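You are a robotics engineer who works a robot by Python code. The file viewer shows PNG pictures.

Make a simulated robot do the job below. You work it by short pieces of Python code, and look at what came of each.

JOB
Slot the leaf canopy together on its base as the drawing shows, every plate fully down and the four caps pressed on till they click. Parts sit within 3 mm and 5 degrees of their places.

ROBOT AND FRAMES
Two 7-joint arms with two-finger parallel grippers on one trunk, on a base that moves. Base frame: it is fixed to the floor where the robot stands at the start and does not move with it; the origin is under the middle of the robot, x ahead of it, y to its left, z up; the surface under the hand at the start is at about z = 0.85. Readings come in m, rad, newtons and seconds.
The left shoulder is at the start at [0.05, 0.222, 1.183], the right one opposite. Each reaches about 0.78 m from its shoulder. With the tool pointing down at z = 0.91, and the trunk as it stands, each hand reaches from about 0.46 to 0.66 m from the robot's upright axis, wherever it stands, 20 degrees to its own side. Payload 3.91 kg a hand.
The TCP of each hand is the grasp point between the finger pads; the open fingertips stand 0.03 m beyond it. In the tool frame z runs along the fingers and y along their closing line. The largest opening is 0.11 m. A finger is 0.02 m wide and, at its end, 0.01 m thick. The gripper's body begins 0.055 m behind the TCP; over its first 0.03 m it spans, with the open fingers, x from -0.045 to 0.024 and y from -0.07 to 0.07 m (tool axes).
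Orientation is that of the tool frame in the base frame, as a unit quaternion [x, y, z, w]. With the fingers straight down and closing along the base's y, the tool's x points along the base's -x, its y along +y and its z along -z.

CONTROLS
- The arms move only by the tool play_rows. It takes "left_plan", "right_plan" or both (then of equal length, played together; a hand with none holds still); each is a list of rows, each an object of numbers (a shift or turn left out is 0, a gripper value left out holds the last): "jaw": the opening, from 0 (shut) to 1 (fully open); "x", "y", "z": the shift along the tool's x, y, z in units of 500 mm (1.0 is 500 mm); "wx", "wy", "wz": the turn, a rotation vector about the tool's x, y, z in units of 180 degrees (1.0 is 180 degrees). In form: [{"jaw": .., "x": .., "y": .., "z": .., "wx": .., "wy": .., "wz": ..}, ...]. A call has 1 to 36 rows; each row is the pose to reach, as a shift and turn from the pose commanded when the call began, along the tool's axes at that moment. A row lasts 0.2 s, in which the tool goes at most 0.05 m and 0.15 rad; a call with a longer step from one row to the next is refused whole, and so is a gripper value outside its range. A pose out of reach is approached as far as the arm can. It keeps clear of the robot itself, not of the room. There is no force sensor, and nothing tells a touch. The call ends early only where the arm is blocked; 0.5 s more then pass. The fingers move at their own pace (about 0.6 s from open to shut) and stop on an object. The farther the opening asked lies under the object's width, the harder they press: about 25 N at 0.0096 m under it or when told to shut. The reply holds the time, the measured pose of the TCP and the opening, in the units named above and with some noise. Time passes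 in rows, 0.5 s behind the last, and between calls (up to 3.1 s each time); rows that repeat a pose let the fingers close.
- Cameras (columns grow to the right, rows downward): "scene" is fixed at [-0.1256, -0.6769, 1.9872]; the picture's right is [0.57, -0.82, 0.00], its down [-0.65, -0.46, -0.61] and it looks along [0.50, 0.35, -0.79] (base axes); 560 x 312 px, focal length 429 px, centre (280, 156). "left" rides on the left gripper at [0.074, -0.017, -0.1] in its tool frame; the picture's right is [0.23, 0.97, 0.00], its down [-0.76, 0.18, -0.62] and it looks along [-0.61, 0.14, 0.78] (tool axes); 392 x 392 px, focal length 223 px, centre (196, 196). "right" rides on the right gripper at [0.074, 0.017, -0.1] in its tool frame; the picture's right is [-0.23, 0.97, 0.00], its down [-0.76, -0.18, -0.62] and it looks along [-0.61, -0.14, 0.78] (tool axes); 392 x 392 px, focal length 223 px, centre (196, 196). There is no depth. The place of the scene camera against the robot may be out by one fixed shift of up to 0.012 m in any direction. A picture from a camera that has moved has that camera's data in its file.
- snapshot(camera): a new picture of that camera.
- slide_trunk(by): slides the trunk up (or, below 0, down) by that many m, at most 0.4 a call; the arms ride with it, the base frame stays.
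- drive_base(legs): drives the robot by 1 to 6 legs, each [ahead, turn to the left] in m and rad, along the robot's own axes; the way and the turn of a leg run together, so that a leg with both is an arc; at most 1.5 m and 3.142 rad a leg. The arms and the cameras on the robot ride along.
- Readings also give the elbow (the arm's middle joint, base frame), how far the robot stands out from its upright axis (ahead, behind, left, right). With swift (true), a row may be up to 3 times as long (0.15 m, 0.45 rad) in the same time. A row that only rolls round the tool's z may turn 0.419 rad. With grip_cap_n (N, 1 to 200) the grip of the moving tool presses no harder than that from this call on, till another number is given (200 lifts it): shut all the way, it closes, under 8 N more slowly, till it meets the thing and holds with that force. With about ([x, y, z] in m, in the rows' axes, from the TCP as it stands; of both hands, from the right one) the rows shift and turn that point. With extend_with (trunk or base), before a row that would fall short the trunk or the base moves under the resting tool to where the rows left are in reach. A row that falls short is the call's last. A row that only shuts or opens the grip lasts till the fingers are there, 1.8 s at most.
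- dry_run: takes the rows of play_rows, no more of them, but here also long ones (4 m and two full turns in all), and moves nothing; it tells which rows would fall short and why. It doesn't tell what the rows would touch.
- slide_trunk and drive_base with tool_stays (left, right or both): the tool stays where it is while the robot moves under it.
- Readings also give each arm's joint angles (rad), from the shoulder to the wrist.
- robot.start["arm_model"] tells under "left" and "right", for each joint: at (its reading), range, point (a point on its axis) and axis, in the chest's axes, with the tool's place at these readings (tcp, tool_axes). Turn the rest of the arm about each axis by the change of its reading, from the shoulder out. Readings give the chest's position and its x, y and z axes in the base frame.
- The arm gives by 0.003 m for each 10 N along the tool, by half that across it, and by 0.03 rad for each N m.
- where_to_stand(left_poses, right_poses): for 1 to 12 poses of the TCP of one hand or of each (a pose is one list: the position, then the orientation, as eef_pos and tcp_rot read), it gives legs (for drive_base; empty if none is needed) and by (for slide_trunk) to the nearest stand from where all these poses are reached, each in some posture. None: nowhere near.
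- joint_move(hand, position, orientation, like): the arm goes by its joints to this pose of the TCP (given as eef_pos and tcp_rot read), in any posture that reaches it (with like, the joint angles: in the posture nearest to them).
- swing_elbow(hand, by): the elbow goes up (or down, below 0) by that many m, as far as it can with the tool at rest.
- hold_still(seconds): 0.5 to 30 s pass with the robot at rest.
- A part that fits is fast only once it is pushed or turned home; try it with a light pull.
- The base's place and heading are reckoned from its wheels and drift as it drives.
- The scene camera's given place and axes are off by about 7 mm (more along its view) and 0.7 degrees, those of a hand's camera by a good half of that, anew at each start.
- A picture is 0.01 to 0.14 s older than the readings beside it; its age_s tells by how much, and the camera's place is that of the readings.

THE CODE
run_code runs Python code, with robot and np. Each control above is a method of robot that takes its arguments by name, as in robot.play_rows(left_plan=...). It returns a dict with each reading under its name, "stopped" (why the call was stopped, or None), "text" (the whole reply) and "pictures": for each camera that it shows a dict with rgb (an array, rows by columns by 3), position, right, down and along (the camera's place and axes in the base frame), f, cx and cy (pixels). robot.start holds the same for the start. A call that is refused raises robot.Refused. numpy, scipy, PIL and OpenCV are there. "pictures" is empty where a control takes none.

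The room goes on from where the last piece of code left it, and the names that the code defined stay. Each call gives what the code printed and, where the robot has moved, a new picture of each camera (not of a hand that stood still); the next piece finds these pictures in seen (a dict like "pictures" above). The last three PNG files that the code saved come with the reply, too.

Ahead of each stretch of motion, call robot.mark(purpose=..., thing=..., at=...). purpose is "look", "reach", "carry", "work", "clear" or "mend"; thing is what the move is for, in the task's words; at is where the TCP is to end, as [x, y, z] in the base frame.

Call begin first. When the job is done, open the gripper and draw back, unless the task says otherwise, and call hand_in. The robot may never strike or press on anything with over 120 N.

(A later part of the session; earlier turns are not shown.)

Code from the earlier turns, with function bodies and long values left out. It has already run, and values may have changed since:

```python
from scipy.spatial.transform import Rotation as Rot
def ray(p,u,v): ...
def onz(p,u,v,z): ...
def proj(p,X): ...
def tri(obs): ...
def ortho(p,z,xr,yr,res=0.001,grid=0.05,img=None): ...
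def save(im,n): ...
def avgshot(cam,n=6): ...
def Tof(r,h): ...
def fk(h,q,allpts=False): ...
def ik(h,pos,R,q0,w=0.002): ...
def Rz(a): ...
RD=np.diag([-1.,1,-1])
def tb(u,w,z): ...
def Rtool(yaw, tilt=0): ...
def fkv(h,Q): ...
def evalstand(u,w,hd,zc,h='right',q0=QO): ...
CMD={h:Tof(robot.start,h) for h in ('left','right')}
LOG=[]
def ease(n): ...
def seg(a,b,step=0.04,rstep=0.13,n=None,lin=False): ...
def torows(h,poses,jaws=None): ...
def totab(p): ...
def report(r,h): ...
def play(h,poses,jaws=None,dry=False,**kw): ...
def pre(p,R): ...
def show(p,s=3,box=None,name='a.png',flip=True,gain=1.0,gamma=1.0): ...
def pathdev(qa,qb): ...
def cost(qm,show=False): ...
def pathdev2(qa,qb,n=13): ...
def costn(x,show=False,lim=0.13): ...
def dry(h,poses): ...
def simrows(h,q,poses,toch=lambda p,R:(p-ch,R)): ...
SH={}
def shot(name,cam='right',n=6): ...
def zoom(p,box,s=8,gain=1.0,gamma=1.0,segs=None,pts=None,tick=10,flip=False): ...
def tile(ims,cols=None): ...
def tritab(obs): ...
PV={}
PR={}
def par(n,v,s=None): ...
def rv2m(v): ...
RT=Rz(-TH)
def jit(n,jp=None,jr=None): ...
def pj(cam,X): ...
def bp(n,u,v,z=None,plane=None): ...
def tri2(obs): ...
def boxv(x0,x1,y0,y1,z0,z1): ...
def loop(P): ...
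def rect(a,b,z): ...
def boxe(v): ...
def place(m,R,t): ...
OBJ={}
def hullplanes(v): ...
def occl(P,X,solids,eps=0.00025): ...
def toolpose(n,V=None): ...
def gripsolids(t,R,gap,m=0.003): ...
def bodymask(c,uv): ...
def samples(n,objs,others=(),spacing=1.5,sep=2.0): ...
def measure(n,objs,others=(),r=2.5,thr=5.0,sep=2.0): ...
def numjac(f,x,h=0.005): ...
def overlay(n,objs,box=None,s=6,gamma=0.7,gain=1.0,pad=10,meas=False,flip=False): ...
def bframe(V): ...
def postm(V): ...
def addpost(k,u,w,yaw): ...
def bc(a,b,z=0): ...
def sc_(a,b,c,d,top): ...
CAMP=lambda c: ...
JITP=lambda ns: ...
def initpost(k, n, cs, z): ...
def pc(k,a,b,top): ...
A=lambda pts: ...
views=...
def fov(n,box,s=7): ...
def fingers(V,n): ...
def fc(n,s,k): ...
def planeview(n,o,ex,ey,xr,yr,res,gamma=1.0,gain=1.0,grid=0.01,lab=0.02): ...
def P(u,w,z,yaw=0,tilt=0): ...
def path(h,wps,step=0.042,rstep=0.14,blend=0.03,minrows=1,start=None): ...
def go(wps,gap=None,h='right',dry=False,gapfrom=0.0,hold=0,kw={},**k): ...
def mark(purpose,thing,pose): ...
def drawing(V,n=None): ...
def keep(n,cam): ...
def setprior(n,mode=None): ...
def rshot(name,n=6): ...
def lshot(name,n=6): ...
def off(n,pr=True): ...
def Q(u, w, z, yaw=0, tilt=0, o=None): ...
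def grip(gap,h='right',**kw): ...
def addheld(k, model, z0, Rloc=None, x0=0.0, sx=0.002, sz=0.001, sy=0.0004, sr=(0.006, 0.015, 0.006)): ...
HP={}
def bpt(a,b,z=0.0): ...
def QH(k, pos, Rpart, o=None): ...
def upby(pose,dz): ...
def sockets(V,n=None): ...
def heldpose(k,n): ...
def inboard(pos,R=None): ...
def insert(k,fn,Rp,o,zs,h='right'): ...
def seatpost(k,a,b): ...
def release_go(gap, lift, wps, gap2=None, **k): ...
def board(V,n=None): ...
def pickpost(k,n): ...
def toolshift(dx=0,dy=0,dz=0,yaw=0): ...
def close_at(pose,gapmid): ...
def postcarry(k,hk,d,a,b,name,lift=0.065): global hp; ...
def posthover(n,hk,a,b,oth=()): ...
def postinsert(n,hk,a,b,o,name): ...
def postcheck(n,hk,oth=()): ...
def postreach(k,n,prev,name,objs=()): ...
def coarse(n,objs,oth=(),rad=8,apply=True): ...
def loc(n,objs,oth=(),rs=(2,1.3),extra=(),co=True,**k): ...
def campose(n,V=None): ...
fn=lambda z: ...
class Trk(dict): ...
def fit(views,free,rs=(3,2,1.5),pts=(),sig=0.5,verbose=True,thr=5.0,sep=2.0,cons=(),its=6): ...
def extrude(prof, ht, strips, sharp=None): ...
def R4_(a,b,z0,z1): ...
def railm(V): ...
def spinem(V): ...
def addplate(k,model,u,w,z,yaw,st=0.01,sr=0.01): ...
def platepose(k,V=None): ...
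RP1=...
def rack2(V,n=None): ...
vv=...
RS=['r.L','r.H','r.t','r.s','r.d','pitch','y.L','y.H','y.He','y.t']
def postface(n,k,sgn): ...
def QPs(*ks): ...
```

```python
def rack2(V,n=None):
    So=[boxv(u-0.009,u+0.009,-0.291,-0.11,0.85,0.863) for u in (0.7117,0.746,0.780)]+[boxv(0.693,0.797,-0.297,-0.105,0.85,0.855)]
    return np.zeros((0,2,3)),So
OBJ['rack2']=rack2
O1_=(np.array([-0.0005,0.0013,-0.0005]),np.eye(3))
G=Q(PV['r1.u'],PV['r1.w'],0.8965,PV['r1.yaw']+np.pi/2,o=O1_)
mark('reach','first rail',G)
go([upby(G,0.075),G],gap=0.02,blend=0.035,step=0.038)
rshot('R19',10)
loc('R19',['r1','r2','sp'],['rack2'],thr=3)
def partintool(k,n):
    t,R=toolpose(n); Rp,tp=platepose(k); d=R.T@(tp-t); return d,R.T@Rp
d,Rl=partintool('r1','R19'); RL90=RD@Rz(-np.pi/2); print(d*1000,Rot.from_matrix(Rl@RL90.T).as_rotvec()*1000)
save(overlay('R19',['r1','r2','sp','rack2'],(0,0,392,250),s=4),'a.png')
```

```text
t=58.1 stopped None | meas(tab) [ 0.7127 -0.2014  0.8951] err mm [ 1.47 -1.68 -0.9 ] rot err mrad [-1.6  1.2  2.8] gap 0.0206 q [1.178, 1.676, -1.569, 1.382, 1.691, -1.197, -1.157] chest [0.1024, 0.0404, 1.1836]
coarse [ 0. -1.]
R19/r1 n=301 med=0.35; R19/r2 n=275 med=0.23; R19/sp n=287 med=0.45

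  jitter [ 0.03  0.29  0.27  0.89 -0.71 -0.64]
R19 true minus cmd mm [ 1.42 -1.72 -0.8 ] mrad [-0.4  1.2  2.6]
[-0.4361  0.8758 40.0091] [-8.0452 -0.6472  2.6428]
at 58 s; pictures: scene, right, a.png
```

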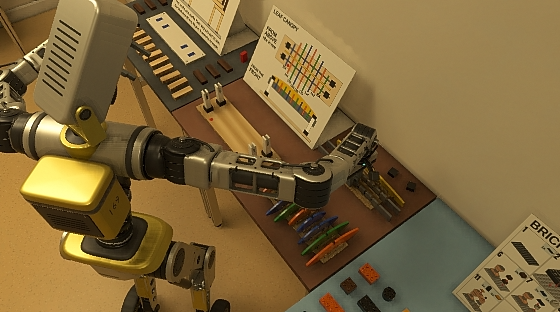

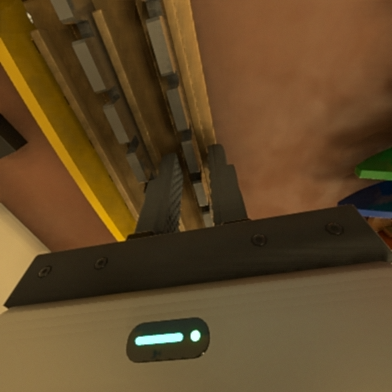

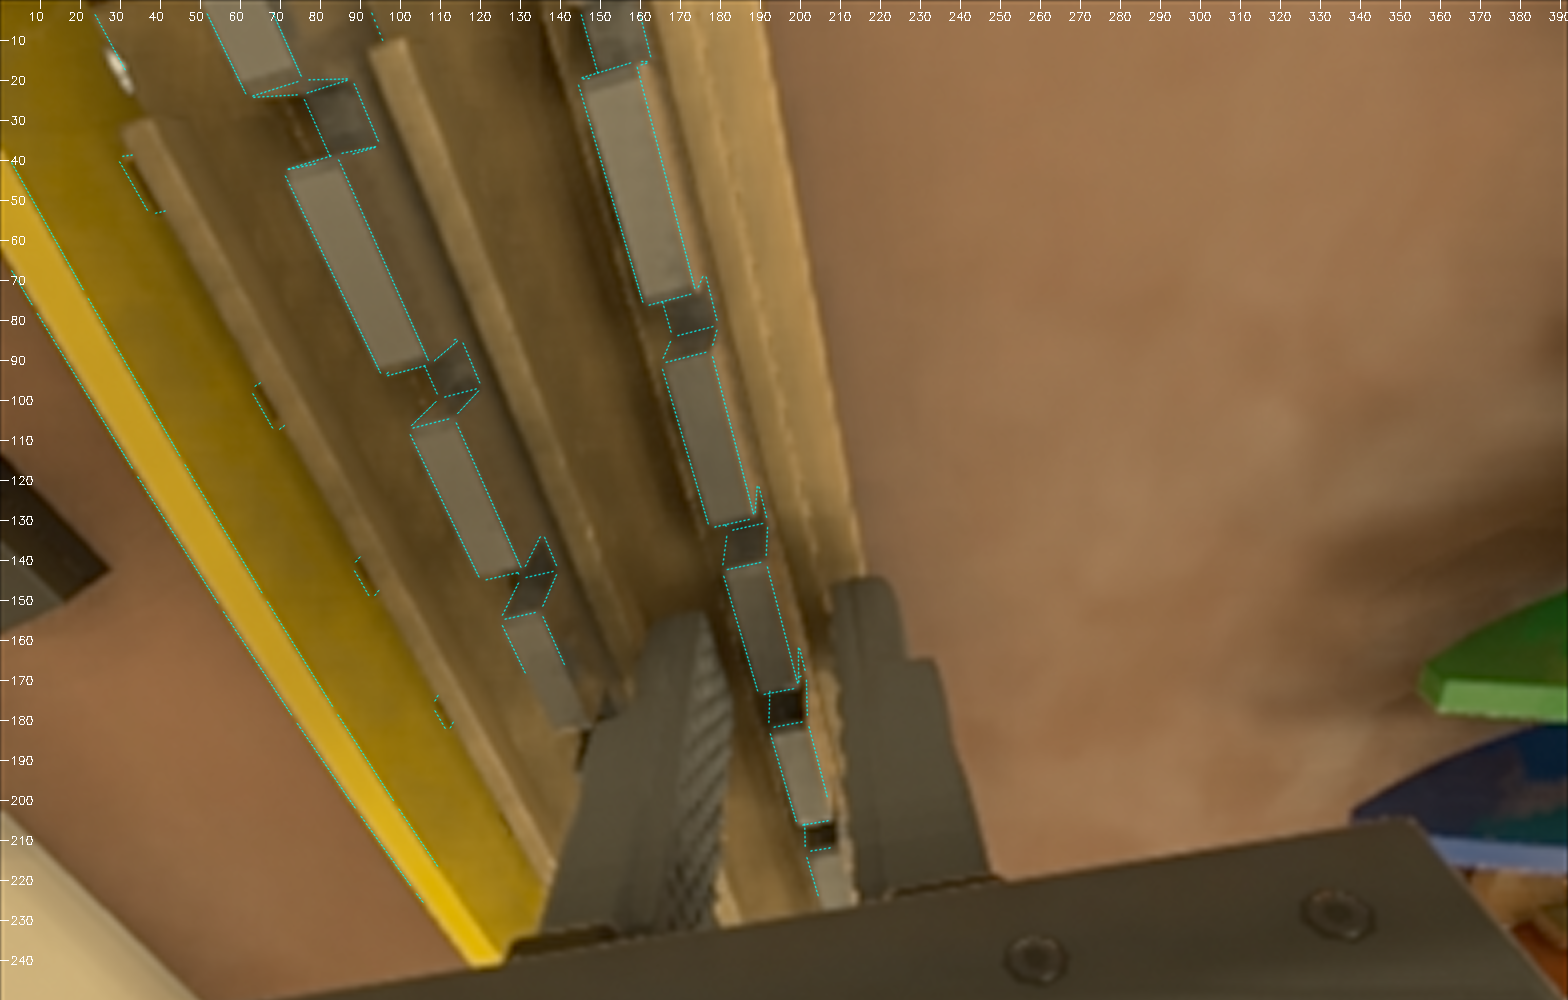

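```python
par('r.c',0.001,0.0005);par('r.ch',0.002,0.001)
def railm(V):
    L,H,t,s,d,nb,nw,nd,c,ch_=[V['r.'+k] for k in ('L','H','t','s','d','nb','nw','nd','c','ch')]; p=V['pitch']
    pr=[(-L,0),(-nb-nw,0),(-nb-nw,nd),(-nb+nw,nd),(-nb+nw,0),(nb-nw,0),(nb-nw,nd),(nb+nw,nd),(nb+nw,0),(L,0),(L,H)]; sh=list(range(11))
    for k in range(4,-5,-1):
        n0=len(pr); sh+=[n0,n0+2,n0+3,n0+5]
        pr+=[(k*p+s+c,H),(k*p+s,H-ch_),(k*p+s,H-d),(k*p-s,H-d),(k*p-s,H-ch_),(k*p-s-c,H)]
    pr+=[(-L,H)]; sh.append(len(pr)-1)
    T=lambda a,b,z0,ca,cb:[(a,z0),(b,z0),(b,H-ch_),(b-cb,H),(a+ca,H),(a,H-ch_)]
    st=[R4_(-L,L,nd,H-d),R4_(-nb+nw,nb-nw,0,H-d),R4_(-L,-nb-nw,0,H-d),R4_(nb+nw,L,0,H-d),T(-L,-4*p-s,nd,0,c),T(4*p+s,L,nd,c,0)]+[T(k*p+s,(k+1)*p-s,0,c,c) for k in range(-4,4)]
    return extrude(pr,t,st,sh)
PV['r.s']=0.003
for n in vv: 
    views[n]=(list(dict.fromkeys(views[n][0]+['r1','r2','sp'])),list(dict.fromkeys(views[n][1]+['rack2'])))
views['R19']=(['r1','r2','sp'],['rack2'])
RS=RS+['r.c','r.ch']
sub={n:views[n] for n in list(vv)+['R19']}
fit(sub,RP1+RS+JITP(sub),rs=(1.5,1.2),thr=3)
off('R19'); d,Rl=partintool('r1','R19'); print(d*1000,Rot.from_matrix(Rl@RL90.T).as_rotvec()*1000)
save(tile([overlay('R19',['r1','r2','sp','rack2'],(50,10,130,110),s=9),zoom(SH['R19'],(50,10,130,110),9,gamma=0.6,gain=1.3)]),'a.png')
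```

```text
R14/pD n=128 med=0.15; R14/r1 n=291 med=0.19; R14/r2 n=262 med=0.19; R14/sp n=214 med=0.16; R15/pD n=222 med=0.14; R15/r1 n=205 med=0.19; R15/r2 n=33 med=0.18; R11/pC n=175 med=0.30; R11/pD n=302 med=0.12; R11/r1 n=178 med=0.19; R11/r2 n=138 med=0.20; R11/sp n=59 med=0.12; R1/board n=60 med=0.07; R1/pB n=66 med=0.17; R1/pC n=91 med=0.14; R1/pD n=69 med=0.19; R1/draw n=149 med=0.08; R1/r1 n=185 med=0.16; R1/r2 n=94 med=0.22; R1/sp n=16 med=0.23; R0/board n=27 med=0.39; R0/sock n=20 med=0.15; R0/pC n=76 med=0.15; R0/pD n=72 med=0.13; R0/r1 n=65 med=0.26; R0/r2 n=35 med=0.30; R0/sp n=14 med=0.20; R2/board n=169 med=0.07; R2/sock n=116 med=0.18; R2/pA n=120 med=0.25; R2/draw n=504 med=0.15; R2/r1 n=168 med=0.15; R2/r2 n=157 med=0.11; R2/sp n=99 med=0.17; R19/r1 n=295 med=0.17; R19/r2 n=270 med=0.11; R19/sp n=279 med=0.07
r1.u=711.61(0.23), r1.w=-200.92(0.11), r1.z=855.28(0.37), r1.yaw=-7.00(0.89), r1.lean=8.33(6.88), r1.roll=0.05(0.83), r2.u=745.82(0.27), r2.w=-201.10(0.13), r2.z=855.20(0.38), r2.yaw=-6.29(1.06), r2.lean=3.08(8.01), r2.roll=0.26(0.87), sp.u=780.72(0.38), sp.w=-201.04(0.21), sp.z=852.59(0.49), sp.yaw=-6.17(1.23), sp.lean=-25.10(11.99), sp.roll=0.17(0.94), r.L=163.92(0.21), r.H=29.25(0.33), r.t=3.10(0.03), r.s=3.20(0.04), r.d=13.71(0.22), pitch=27.95(0.03), y.L=150.76(0.36), y.H=38.49(0.56), y.He=21.63(0.36), y.t=3.11(0.05), r.c=1.00(0.50), r.ch=2.00(1.00)
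R19 true minus cmd mm [ 1.42 -1.69 -0.56] mrad [-1.   1.9  3.1]
[-0.484   0.9724 40.1636] [-6.4278 -1.1015  3.1632]
at 58 s; pictures: a.png
```

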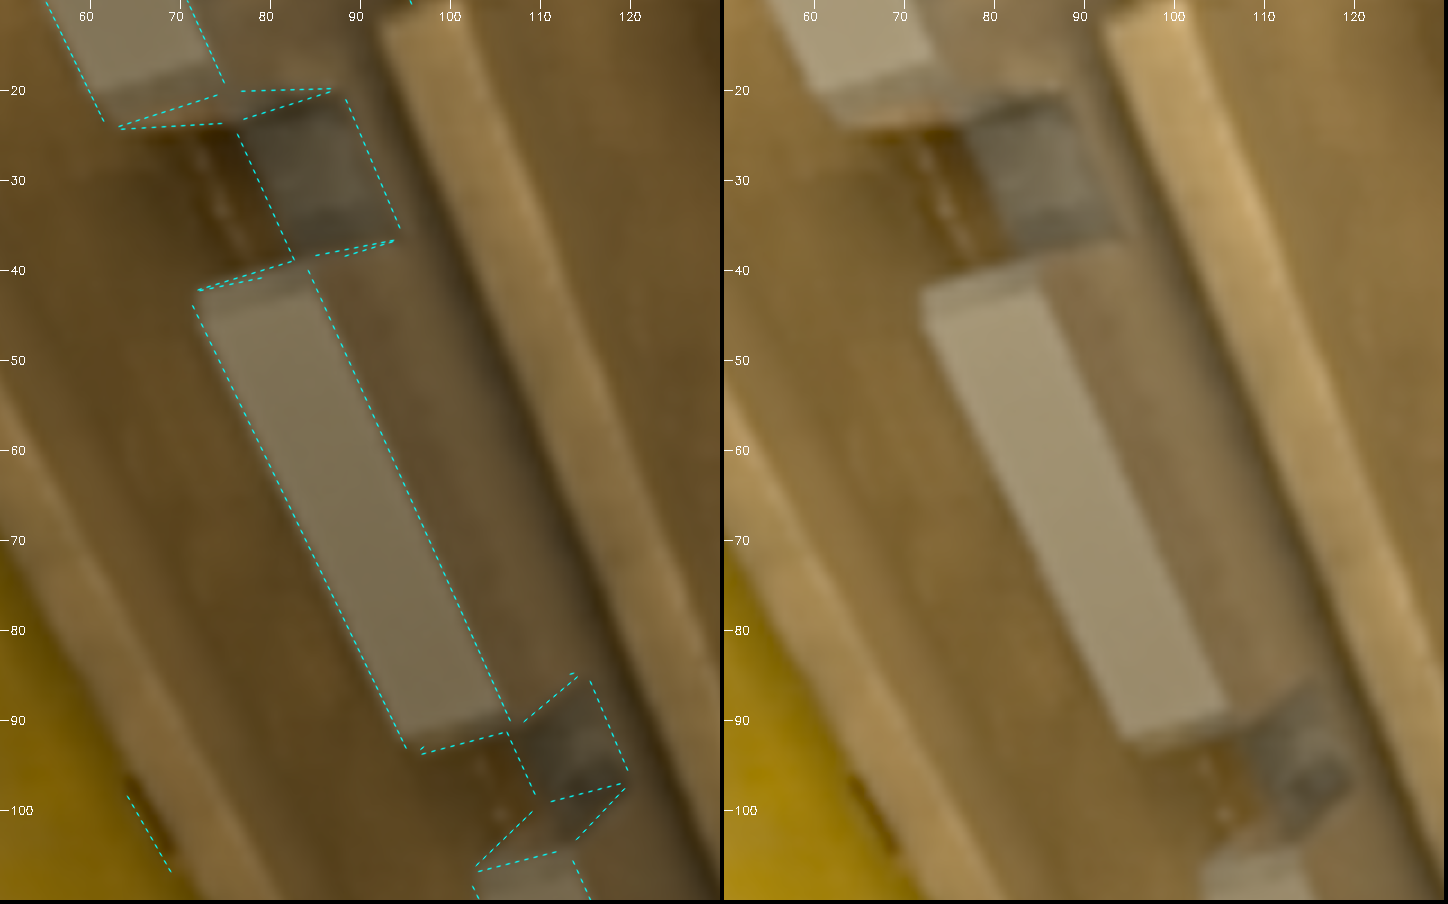

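```python
def bind(k,mname): OBJ[k]=lambda V,n=None:place(globals()[mname](V),*platepose(k,V))
bind('r1','railm');bind('r2','railm');bind('sp','spinem')
par('r.c',0.0013,0.0005);par('r.ch',0.0013,0.0005); PV['r.s']=0.0032
fit(sub,RP1+RS+JITP(sub),rs=(1.5,1.2),thr=2.5,verbose=1)
o=off('R19'); d,Rl=partintool('r1','R19'); print(d*1000,Rot.from_matrix(Rl@RL90.T).as_rotvec()*1000)
save(overlay('R19',['r1','r2','sp','rack2'],(50,10,210,160),s=7),'a.png')
```

```text
R14/pD n=126 med=0.15; R14/r1 n=259 med=0.19; R14/r2 n=251 med=0.20; R14/sp n=217 med=0.16; R15/pD n=220 med=0.14; R15/r1 n=185 med=0.19; R15/r2 n=39 med=0.20; R11/pC n=174 med=0.32; R11/pD n=306 med=0.12; R11/r1 n=177 med=0.19; R11/r2 n=136 med=0.18; R11/sp n=59 med=0.11; R1/board n=60 med=0.07; R1/pB n=66 med=0.18; R1/pC n=91 med=0.13; R1/pD n=68 med=0.19; R1/draw n=149 med=0.09; R1/r1 n=170 med=0.16; R1/r2 n=89 med=0.20; R1/sp n=12 med=0.13; R0/board n=27 med=0.41; R0/sock n=20 med=0.15; R0/pC n=77 med=0.14; R0/pD n=74 med=0.12; R0/r1 n=62 med=0.30; R0/r2 n=34 med=0.44; R0/sp n=15 med=0.13; R2/board n=169 med=0.07; R2/sock n=116 med=0.18; R2/pA n=119 med=0.24; R2/draw n=504 med=0.16; R2/r1 n=139 med=0.16; R2/r2 n=117 med=0.12; R2/sp n=99 med=0.19; R19/r1 n=286 med=0.15; R19/r2 n=281 med=0.08; R19/sp n=279 med=0.07
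r1.u=711.71(0.23), r1.w=-200.82(0.11), r1.z=855.23(0.38), r1.yaw=-7.19(0.90), r1.lean=-2.77(6.77), r1.roll=0.03(0.83), r2.u=745.88(0.30), r2.w=-201.20(0.13), r2.z=855.23(0.38), r2.yaw=-6.52(1.07), r2.lean=-13.94(9.14), r2.roll=0.17(0.87), sp.u=780.32(0.37), sp.w=-201.00(0.21), sp.z=852.87(0.48), sp.yaw=-6.43(1.22), sp.lean=-33.83(11.56), sp.roll=0.07(0.94), r.L=163.82(0.22), r.H=29.64(0.33), r.t=3.05(0.02), r.s=3.08(0.05), r.d=14.01(0.23), pitch=28.00(0.03), y.L=150.54(0.36), y.H=38.69(0.56), y.He=21.90(0.36), y.t=3.07(0.05), r.c=1.14(0.07), r.ch=1.50(0.36)
R19 true minus cmd mm [ 1.24 -1.87 -0.98] mrad [-1.1  1.3  3.2]
[-0.7757  0.7202 39.782 ] [ 4.0522 -1.1372  3.4357]
at 58 s; pictures: a.png
```

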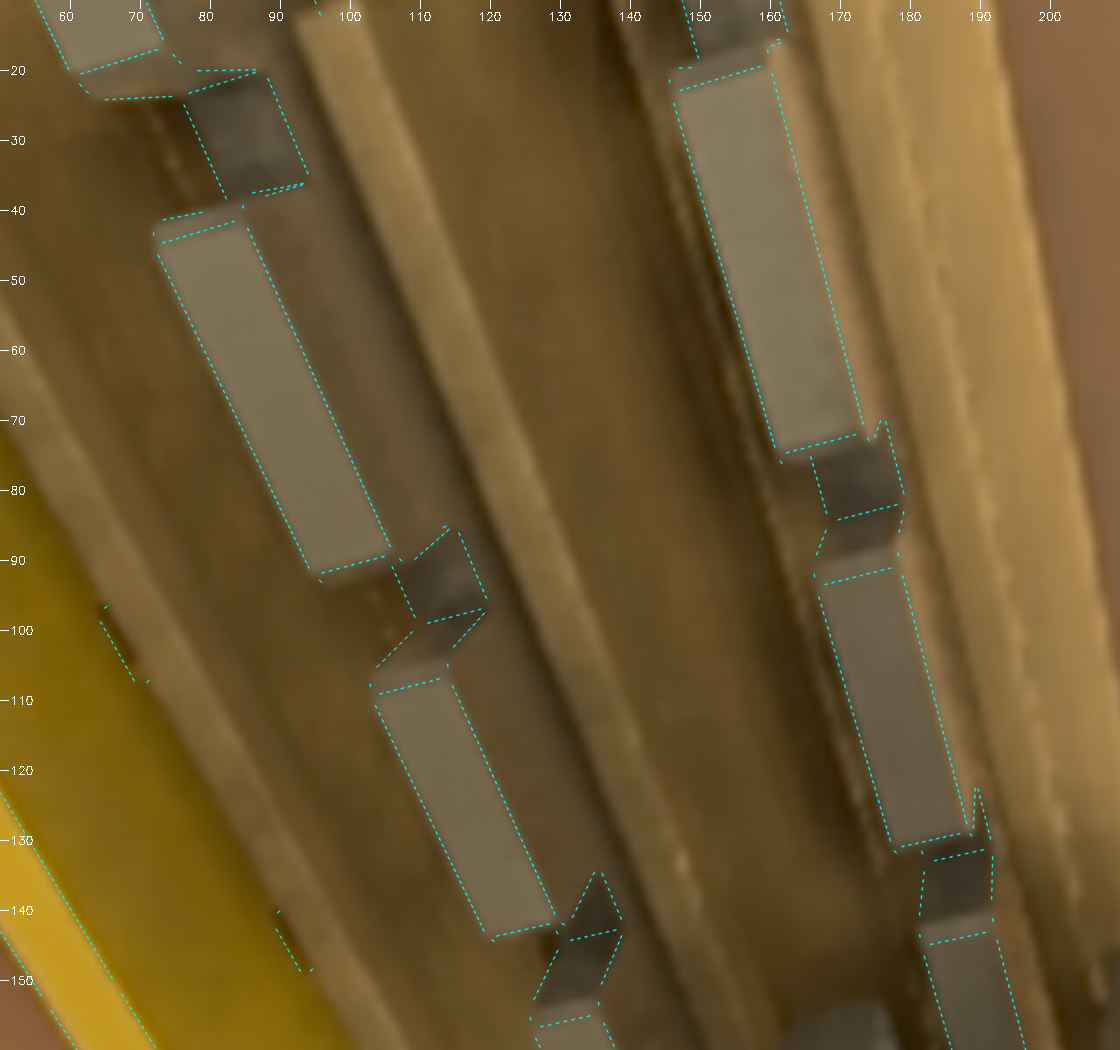

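```python
for k in ('r1','r2','sp'): PR[k+'.lean']=(0,0.008)
r=close_at(toolshift(dy=d[1]),0.012)
hp=addheld('h1',lambda V:railm(V),d[2],Rloc=RL90,x0=d[0],sx=0.001,sz=0.0008,sy=0.0003,sr=(0.005,0.008,0.004))
O0=(np.array([0.0,0.0018,0.0]),np.eye(3))
Rb=Rz(PV['b.yaw'])
H=QH('h1',bpt(PV['s.a'],0,0.0925),Rb,O0)
mark('carry','first rail to the far posts',upby(H,-0.039))
c=CMD['right']; zc=H[0][2]+0.012
ps=path('right',[upby(c,0.016)],step=0.008)[:0]+[upby(c,0.004),upby(c,0.014)]
ps+=path('right',[upby(c,zc-c[0][2]),upby(H,0.012),H],start=ps[-1],blend=0.03,step=0.036)
play('right',ps)
rshot('R20',10); SH['R20']['margin']=0.0008; lshot('L8',10)
POSTS=['qFL','qNL','qFR','qNR']
o=loc('R20',['board','sock','draw','qNL','h1'],['qFL'],extra=hp,thr=3)
print(inboard(*heldpose('h1','R20')))
save(overlay('R20',['board','sock','draw','h1']+POSTS,(0,0,392,250),s=4),'a.png')
OBJ['hx']=lambda V,n:OBJ['h1'](V,'R20')
loc('L8',['board','sock','qFL','qNL','qNR'],['hx'],co=False)
save(tile([overlay('L8',['board','sock','hx']+POSTS,(90,90,230,175),s=10,flip=True),zoom(SH['L8'],(90,90,230,175),10,gamma=0.7,flip=True)],1),'b.png')
```

```text
t=59.1 stopped None | meas(tab) [ 0.711  -0.2016  0.8954] err mm [ 0.49 -1.96 -0.6 ] rot err mrad [ 0.7  4.4 -0. ] gap 0.0168 q [1.176, 1.676, -1.569, 1.386, 1.691, -1.201, -1.152] chest [0.1022, 0.0404, 1.1836]
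t=63.2 stopped None | meas(tab) [0.5675 0.1828 0.9933] err mm [ 3.47 -8.18 -0.21] rot err mrad [-25.4 -11.4  -8.1] gap 0.0059 q [1.422, 0.913, -1.386, 1.834, 1.491, -1.686, 0.075] chest [0.1024, 0.0388, 1.1857]
coarse [0.  0.5]
R20/board n=297 med=0.13; R20/sock n=16 med=0.09; R20/draw n=371 med=0.09; R20/h1 n=193 med=0.27
h1.x=-0.81(0.38), h1.y=0.38(0.18), h1.z=40.69(0.60), h1.rx=7.46(4.00), h1.ry=-1.43(7.23), h1.rz=-0.93(1.82)
  jitter [-0.24 -0.41  0.42 -0.04 -0.91 -0.59]
R20 true minus cmd mm [ 3.06 -8.9   0.04] mrad [-25.3 -12.3  -6.9]
(array([29.22, -8.06, 91.63]), array([-23.8, -19.9,  -5.8]))
L8/board n=154 med=0.30; L8/sock n=94 med=0.21; L8/qFL n=52 med=0.68; L8/qNL n=103 med=0.20; L8/qNR n=44 med=0.16

  jitter [ 0.34 -0.88  0.04 -0.24  0.48  1.  ]
L8 true minus cmd mm [-0.87 -3.89 -0.1 ] mrad [1.5 0.9 0. ]
at 63 s; pictures: scene, right, a.png, b.png
```

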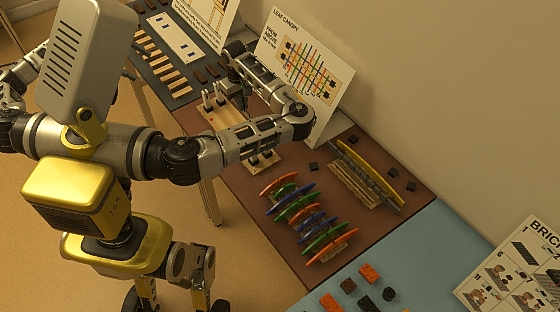

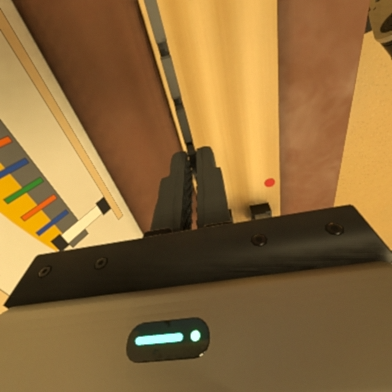

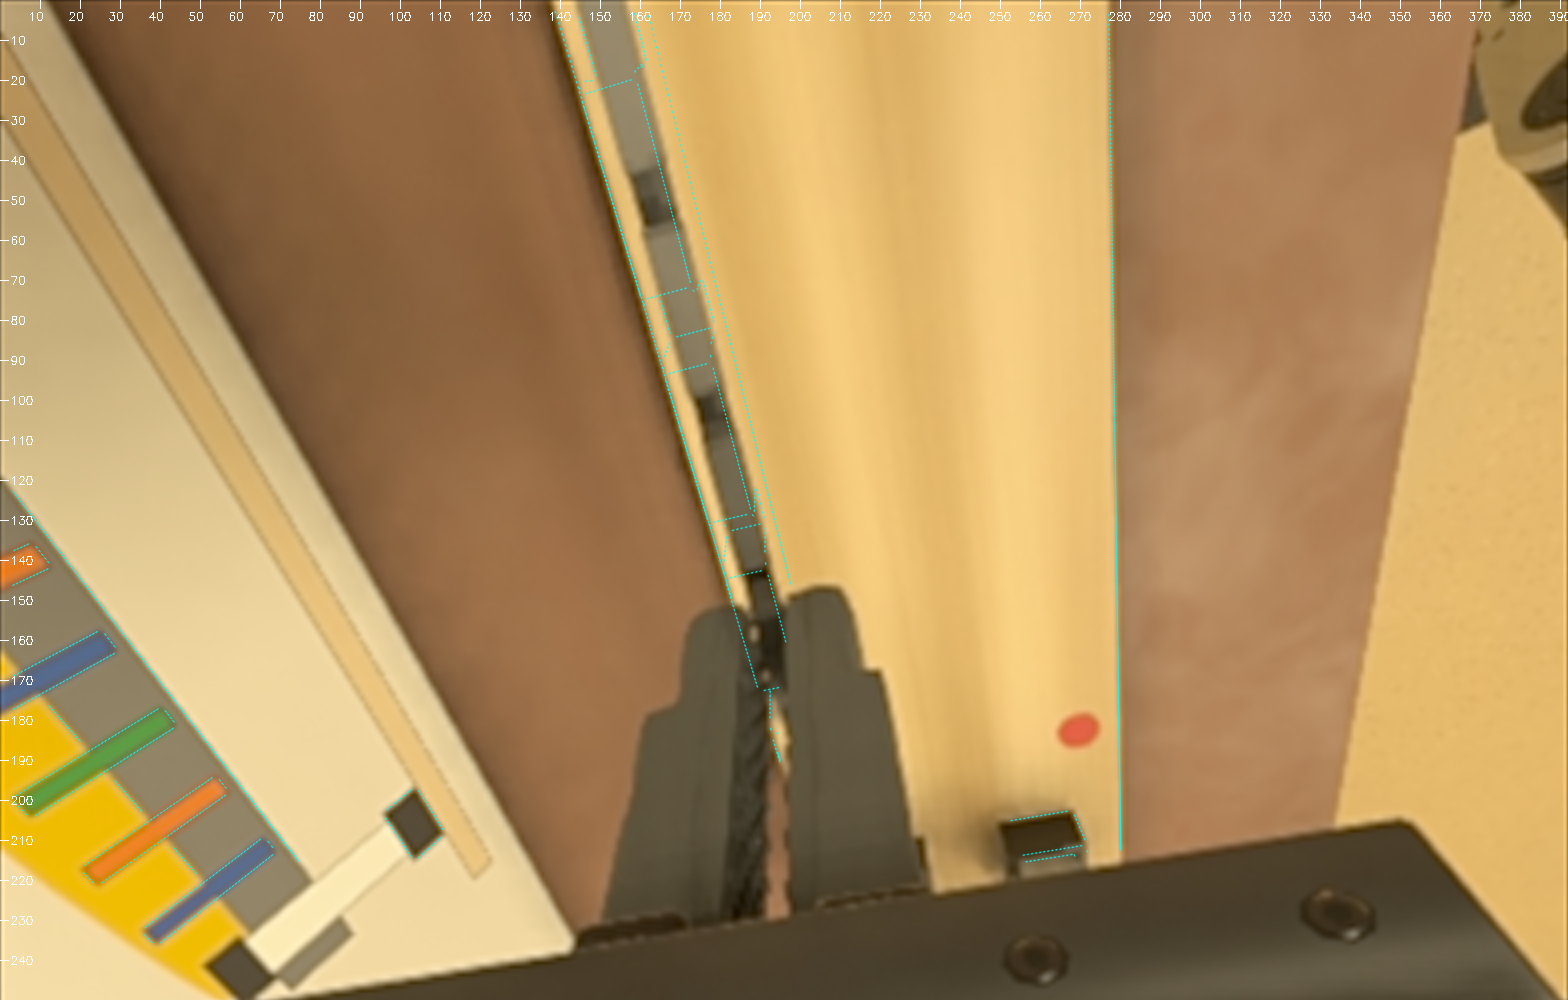

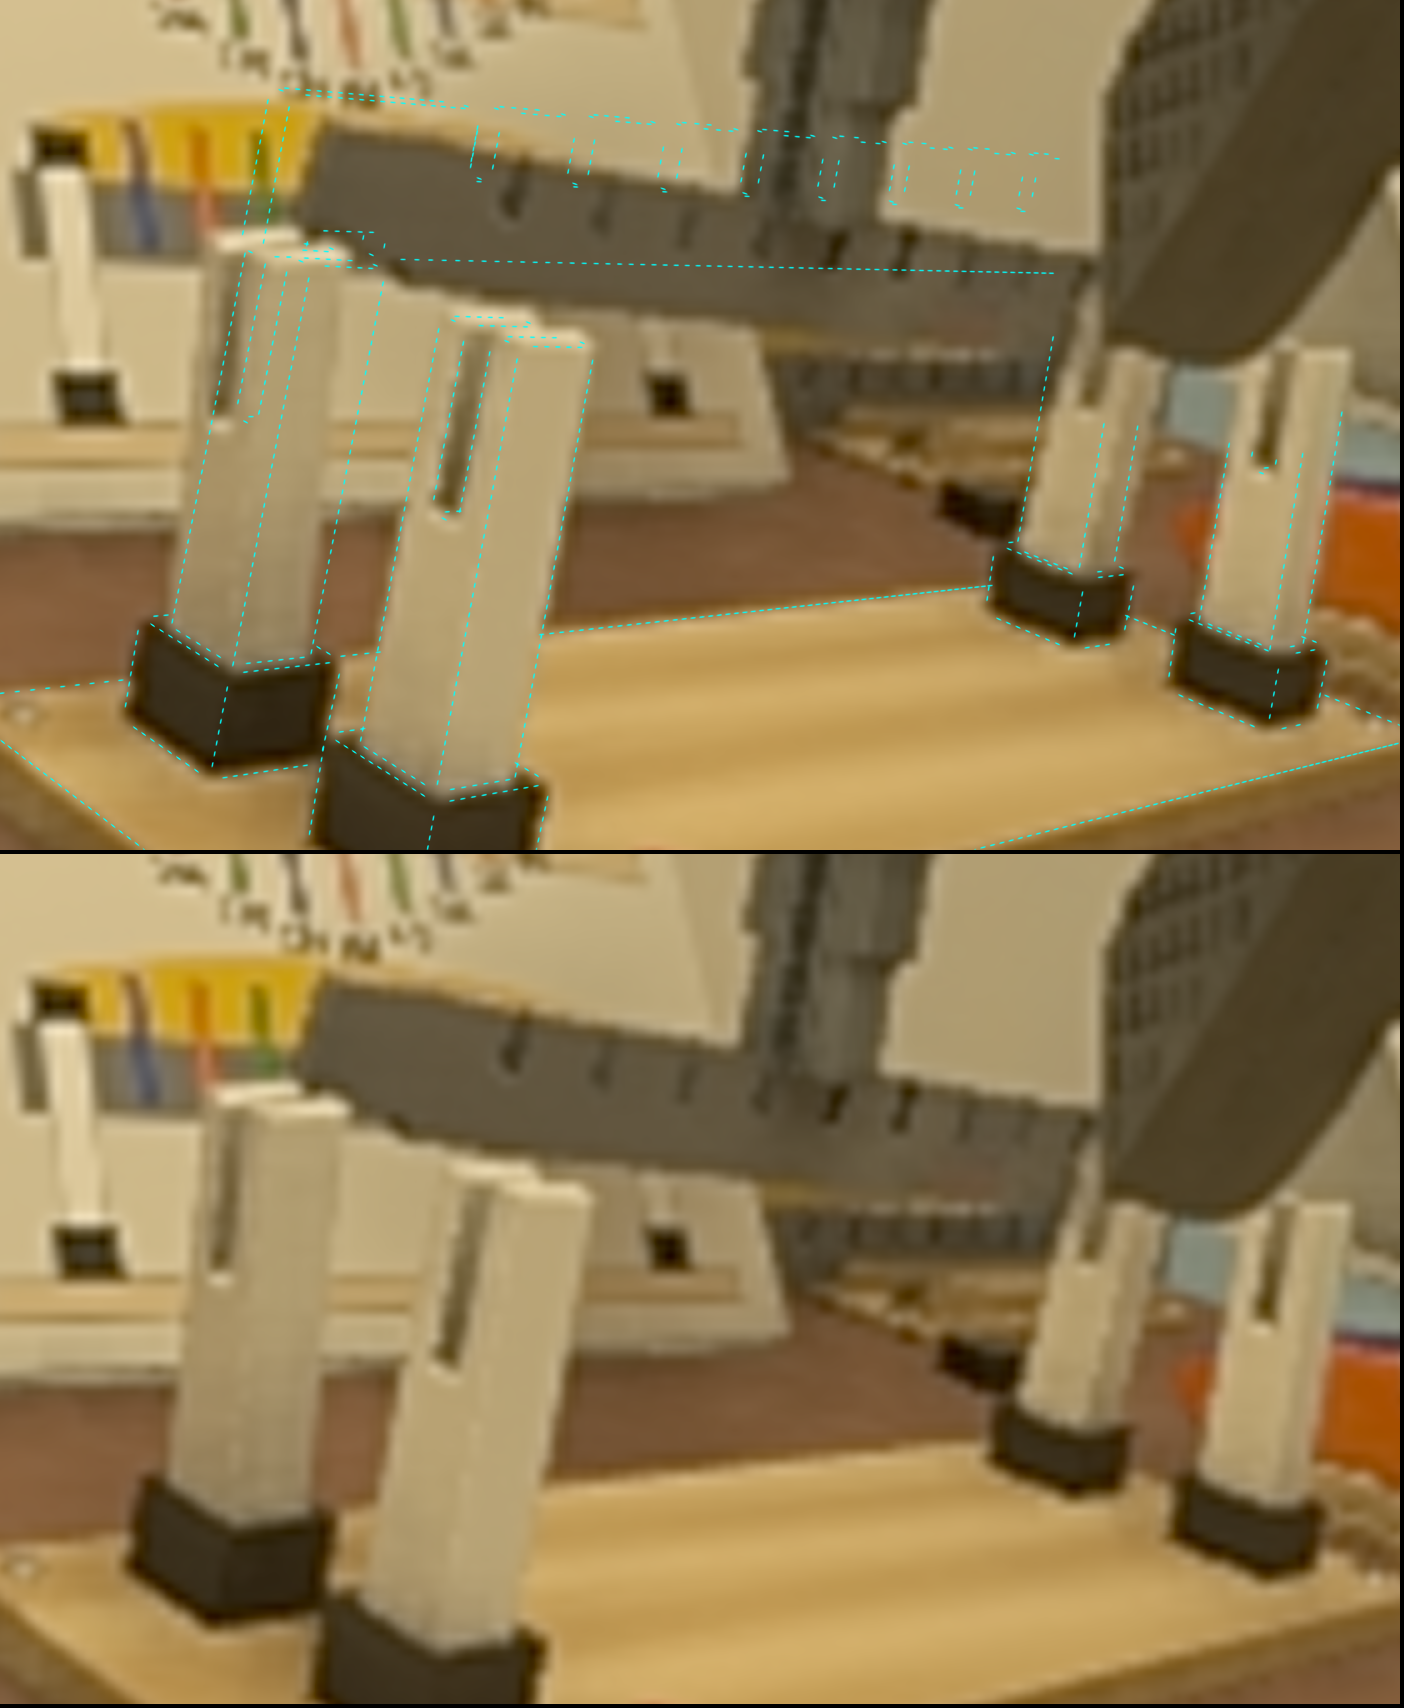

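```python
print(LOG[-2][2]['text'][:400])
for k in JITP(['L8']): PV[k]=PV[k.replace('L8','L7')]
hp=addheld('h1',lambda V:railm(V),0.055,Rloc=RL90,x0=0.0,sx=0.02,sz=0.02,sy=0.0003,sr=(0.01,0.1,0.01))
OBJ['hx']=lambda V,n:OBJ['h1'](V,'R20')
def hpt(k,n,y,z,x=0):
    def f(V):
        t,R=toolpose(n,V); p,Rl=HP[k](V); return t+R@(p+Rl@np.array([x,y,z]))
    return f
Hh=PV['r.H'];p_=PV['pitch']
pp=[('L8',hpt('h1','R20',PV['r.L'],Hh,-0.003),[230-32.5,175-12.2],0.7),('L8',hpt('h1','R20',4*p_,Hh-0.014,-0.003),[230-51,175-21.8],0.7),
    ('L8',hpt('h1','R20',0,Hh-0.014,-0.003),[230-83,175-27],0.7),('L8',hpt('h1','R20',-p_,Hh-0.014,-0.003),[230-90.3,175-27.5],0.7),
    ('R20',hpt('h1','R20',-2*p_,Hh),[163,49.5],1),('R20',hpt('h1','R20',-p_,Hh),[177.3,104],1)]
fit({},hp,rs=(0,),pts=A(pp)); print([np.round(pj(campose(a),b(PV))-c,1).tolist() for a,b,c,d in pp])
fit({'R20':(['h1'],[]),'L8':(['hx'],POSTS)},hp,rs=(2,1.3),thr=3)
pos,Rr=heldpose('h1','R20'); print(inboard(pos,Rr))
for y in (-0.164,-0.1435,0.1435,0.164): print(y,inboard(pos+Rr@np.array([0,y,0])))
for k in QPs('qFL','qFR'):
    if '.r' in k: PR[k]=(0,0.05)
PV['qFL.rx']=-0.05
loc('L8',['board','sock','qFL','qNL','qNR','qFR'],['hx'],co=False,extra=QPs('qFL','qFR'),rs=(3,1.5))
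save(overlay('L8',['board','sock','hx']+POSTS,(90,90,230,175),s=10,flip=True),'b.png')
save(overlay('R20',['board','h1'],(120,0,240,200),s=5),'a.png')
shot('S4','scene',10); save(zoom(SH['S4'],(190,60,300,180),9,gamma=0.7),'c.png')
```

```text
clock: 59.1
left_eef_pos: [0.522, 0.3794, 1.0188]
left_tcp_rot: [0.502, 0.731, -0.262, 0.381]
left_finger_gap: 0.11
left_joint angles: [1.134, 0.791, -1.049, 1.354, 2.112, -1.29, -1.204]
left_elbow: [0.1767, 0.5302, 1.1038]
right_eef_pos: [0.6044, -0.4253, 0.8954]
right_tcp_rot: [-0.576, 0.818, 0.002, -0.001]
right_finger_gap: 0.0168
right_joint angles: [1.176, 1.676, -1.569, 1.386, 1.691, -1.201,

h1.x=9.70(0.49), h1.y=-0.32(0.26), h1.z=56.53(0.92), h1.rx=-9.84(8.83), h1.ry=-68.86(8.73), h1.rz=0.13(5.81)
[[-0.9, 0.0], [0.2, -0.5], [-0.6, 0.2], [-0.1, -0.2], [0.5, -0.5], [0.9, 0.8]]
R20/h1 n=284 med=0.29; L8/hx n=129 med=0.26
h1.x=9.15(0.12), h1.y=-0.22(0.20), h1.z=57.70(0.20), h1.rx=-7.06(7.05), h1.ry=-76.65(2.28), h1.rz=-8.21(1.82)
(array([ 29.97, -18.46,  74.88]), array([51.4, -5.6,  1.7]))
-0.164 [  30.28 -182.24   66.45]
-0.1435 [  30.24 -161.77   67.51]
0.1435 [ 29.7  124.85  82.25]
0.164 [ 29.66 145.33  83.3 ]
L8/board n=154 med=0.28; L8/sock n=95 med=0.21; L8/qFL n=67 med=0.21; L8/qNL n=103 med=0.22; L8/qNR n=44 med=0.17; L8/qFR n=30 med=0.12
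qFL.a=-0.10(0.47), qFL.b=-0.11(0.45), qFL.z=0.04(1.00), qFL.rx=-59.44(32.43), qFL.ry=51.65(37.15), qFL.rz=-22.46(39.74), qFR.a=-0.03(0.47), qFR.b=-0.01(0.49), qFR.z=-0.01(1.00), qFR.rx=20.57(44.95), qFR.ry=-44.49(25.93), qFR.rz=9.39(35.74)
  jitter [ 0.18 -0.67  0.14 -0.24  0.41  1.15]
L8 true minus cmd mm [-1.04 -3.68 -0.01] mrad [1.5 0.8 0.2]
at 63 s; pictures: b.png, a.png, c.png
```

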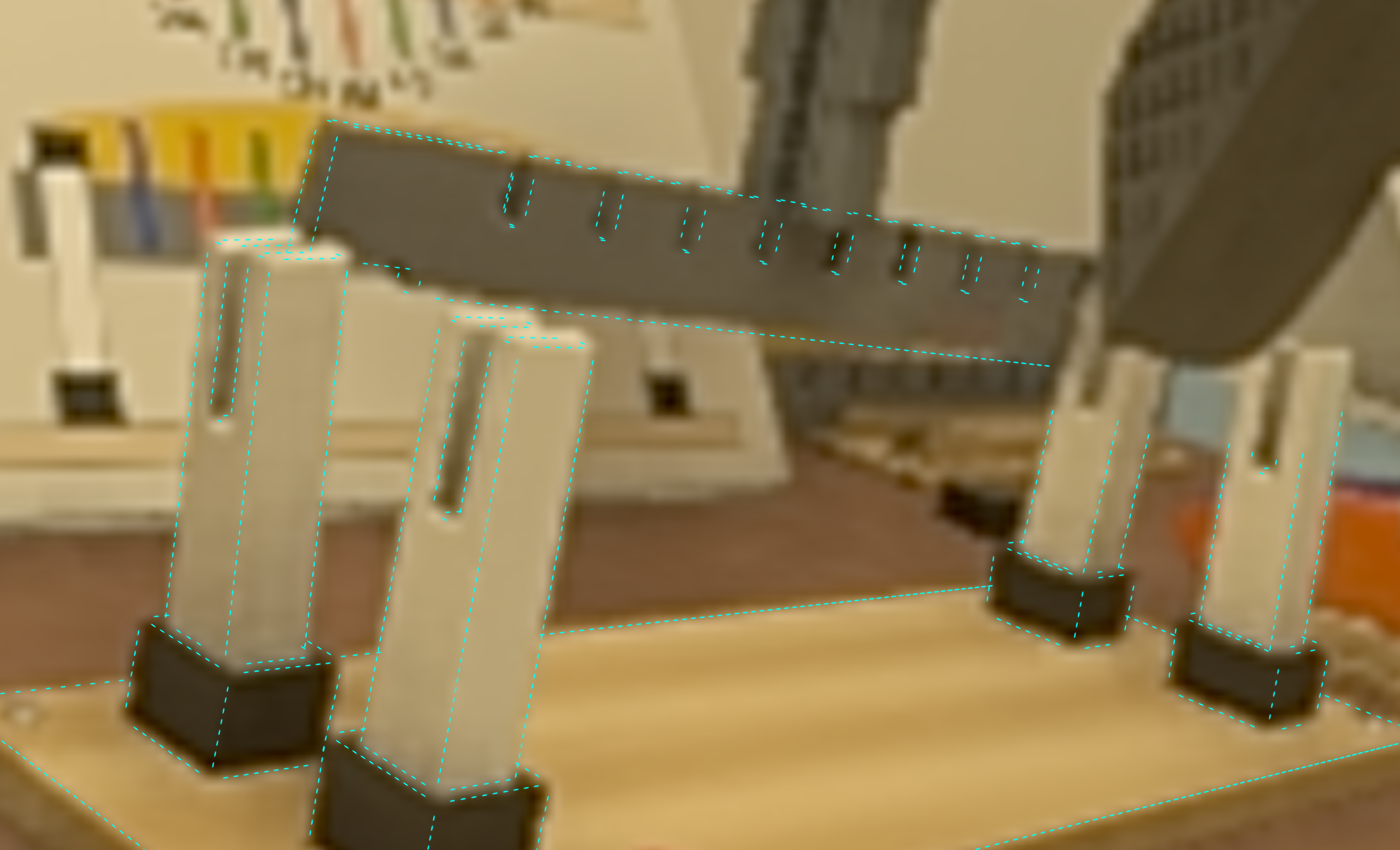

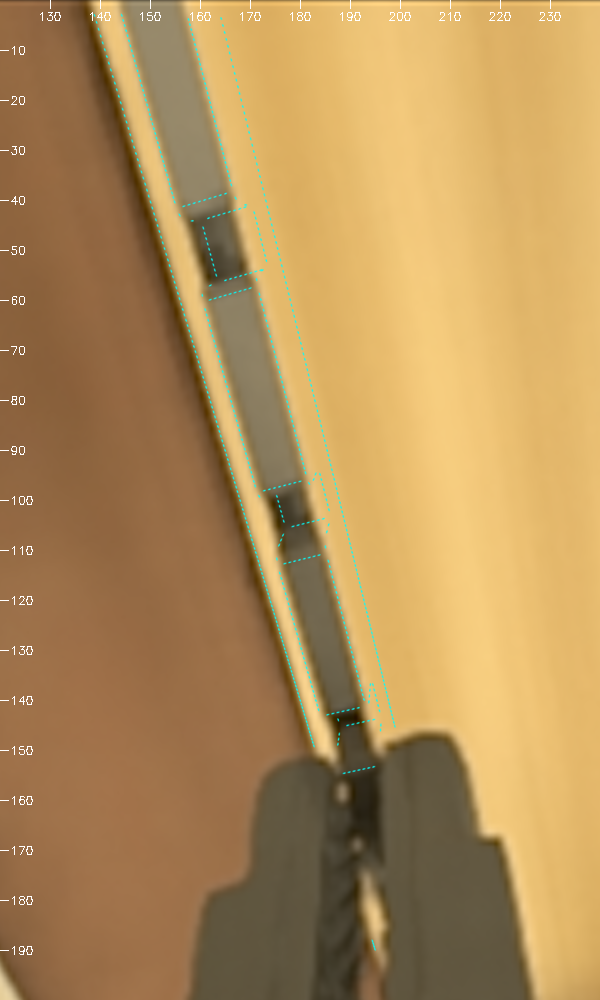

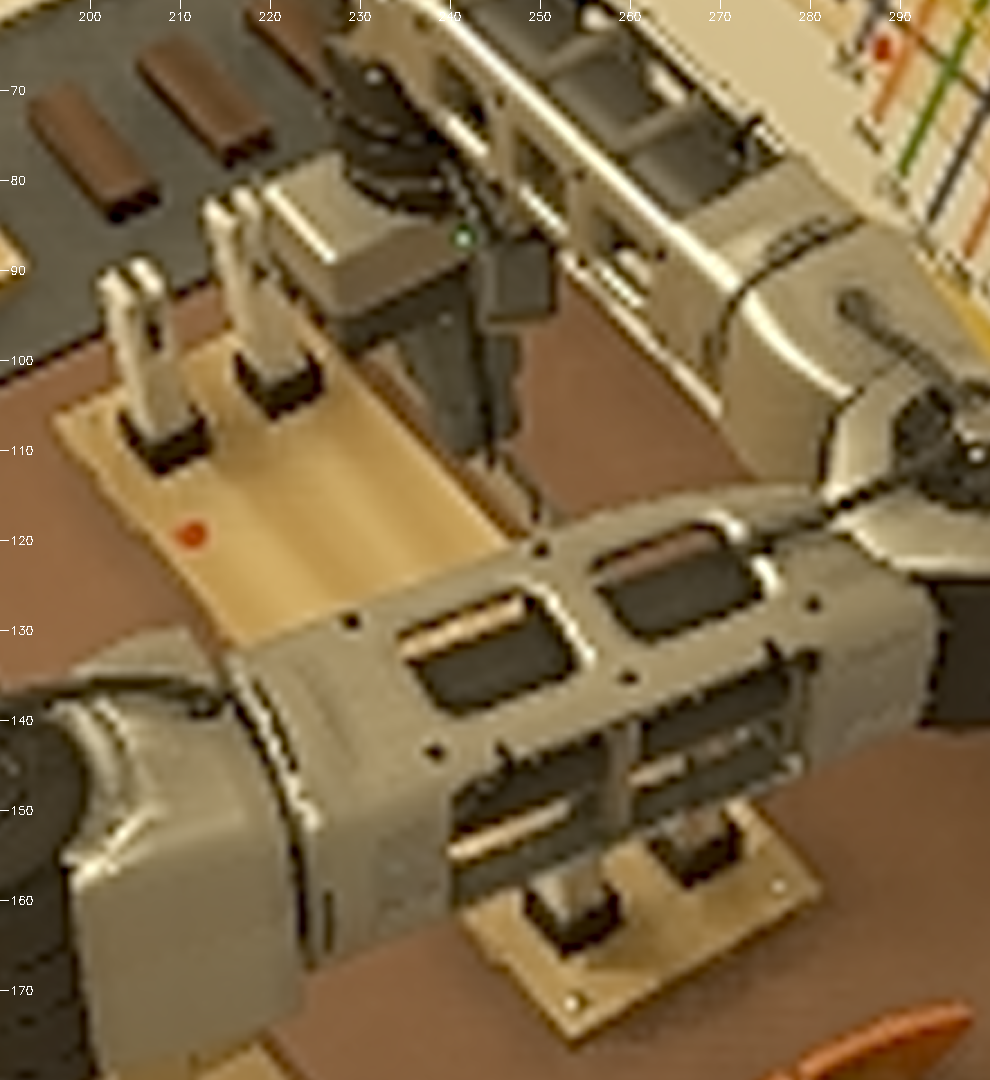

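```python
PR['h1.rx']=(0,0.2);PR['h1.y']=(0,0.01);PR['h1.rz']=(0,0.05)
for rx in (0.13,-0.13):
    PV['h1.rx']=rx; p_t,Rl=HP['h1'](PV); PV['h1.y']=0; PV['h1.y']=-(HP['h1'](PV)[1]@np.array([0,0,0.03]))[1]
    print(rx,PV['h1.y'])
    if PV['h1.y']<0: break
def topy(V):
    p,Rl=HP['h1'](V); return np.array([(p+Rl@np.array([0,0.009,0.029]))[1]])
fit({'R20':(['h1'],[]),'L8':(['hx'],POSTS)},hp,rs=(2,1.3),thr=3,cons=[(topy,[0.0004])])
pos,Rr=heldpose('h1','R20'); print(inboard(pos,Rr))
for y in (-0.164,-0.125,0,0.164): print(y,inboard(pos+Rr@np.array([0,y,0])),inboard(pos+Rr@np.array([0,y,0.03])))
p,Rl=HP['h1'](PV); print('top edge in tool',[np.round((p+Rl@np.array([0,y,PV['r.H']]))*1000,1) for y in (0,0.02)])
save(tile([overlay('R20',['board','h1'],(120,0,240,200),s=5),zoom(SH['L8'],(105,125,160,165),16,gamma=0.7,flip=True)]),'a.png')
```

```text
0.13 -0.003875745954421114
R20/h1 n=198 med=0.26; L8/hx n=65 med=0.29
h1.x=8.99(0.17), h1.y=-3.74(0.24), h1.z=57.57(0.35), h1.rx=115.41(9.03), h1.ry=-82.54(4.60), h1.rz=-5.30(1.73)
(array([ 33.48, -18.31,  75.06]), array([  56.9, -128.1,    0.4]))
-0.164 [  34.14 -182.05   65.76] [  30.31 -183.75   95.46]
-0.125 [  33.99 -143.11   67.97] [  30.16 -144.81   97.67]
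0 [ 33.48 -18.31  75.06] [ 29.65 -20.02 104.76]
0.164 [ 32.82 145.42  84.36] [ 28.99 143.72 114.06]
top edge in tool [array([11.4, -0.3, 28.2]), array([-8.5, -0.1, 26.6])]
at 63 s; pictures: a.png
```

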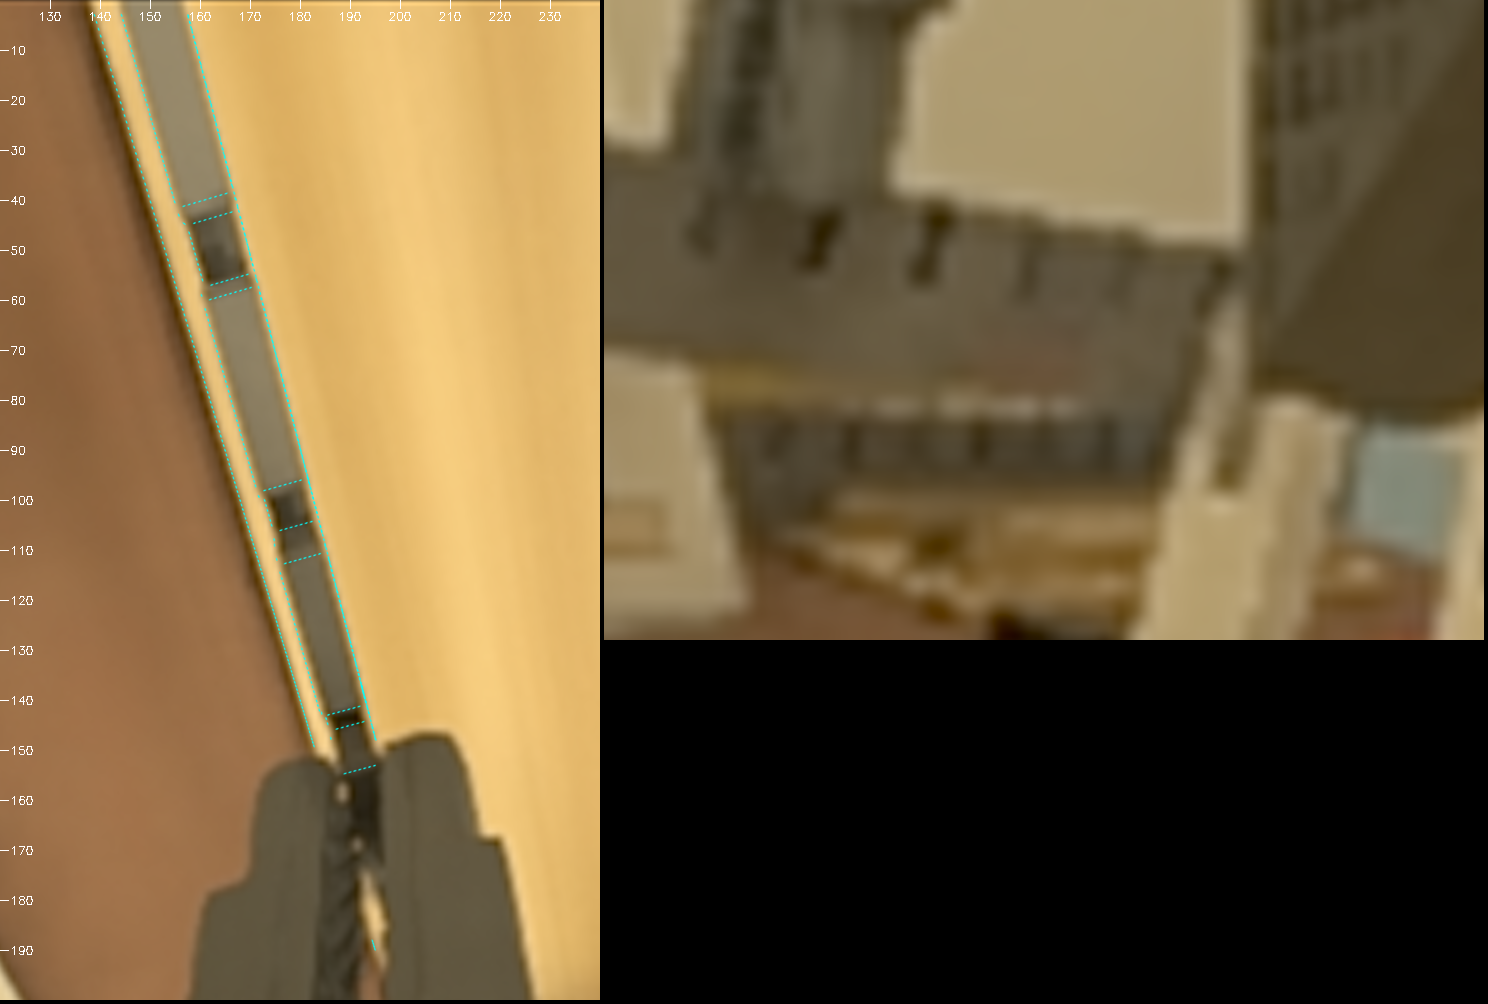

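```python
def dmove(du=0,dw=0,dz=0,c=None,rv=None):
    c=c or CMD['right']; R=c[1] if rv is None else RT.T@rv2m(rv)@RT@c[1]
    return (c[0]+RT.T@np.array([du,dw,dz]),R)
ps=[dmove(a/1000,b/1000,z/1000) for a,b,z in ((1,-3,0),(3,-7,0),(5,-11,0),(8,-15,0),(12,-18,0),(17,-18,0),(20,-16,-1),(20,-12,-4))]
mark('mend','first rail: ease it off the posts',ps[-1])
play('right',ps)
rshot('R21',10); SH['R21']['margin']=0.0008; lshot('L9',10)
loc('R21',['board','draw'],['h1'])
OBJ['hx']=lambda V,n:OBJ['h1'](V,'R21')
save(overlay('R21',['board','h1'],(100,0,260,200),s=5),'a.png')
save(overlay('L9',['board','sock','hx']+POSTS,(90,90,230,175),s=10,flip=True),'b.png')
```

```text
t=65.3 stopped None | meas(tab) [0.583  0.1775 0.9903] err mm [-0.98 -1.54  0.79] rot err mrad [2.3 3.3 0.7] gap 0.005 q [1.403, 0.953, -1.37, 1.801, 1.492, -1.653, -0.003] chest [0.1019, 0.0407, 1.185]
coarse [0.5 1. ]
R21/board n=290 med=0.17; R21/draw n=433 med=0.11

  jitter [ 0.49 -0.6  -0.31 -0.3   0.05 -0.25]
R21 true minus cmd mm [-0.14 -1.85  0.5 ] mrad [1.  2.2 1. ]
at 65 s; pictures: scene, right, a.png, b.png
```

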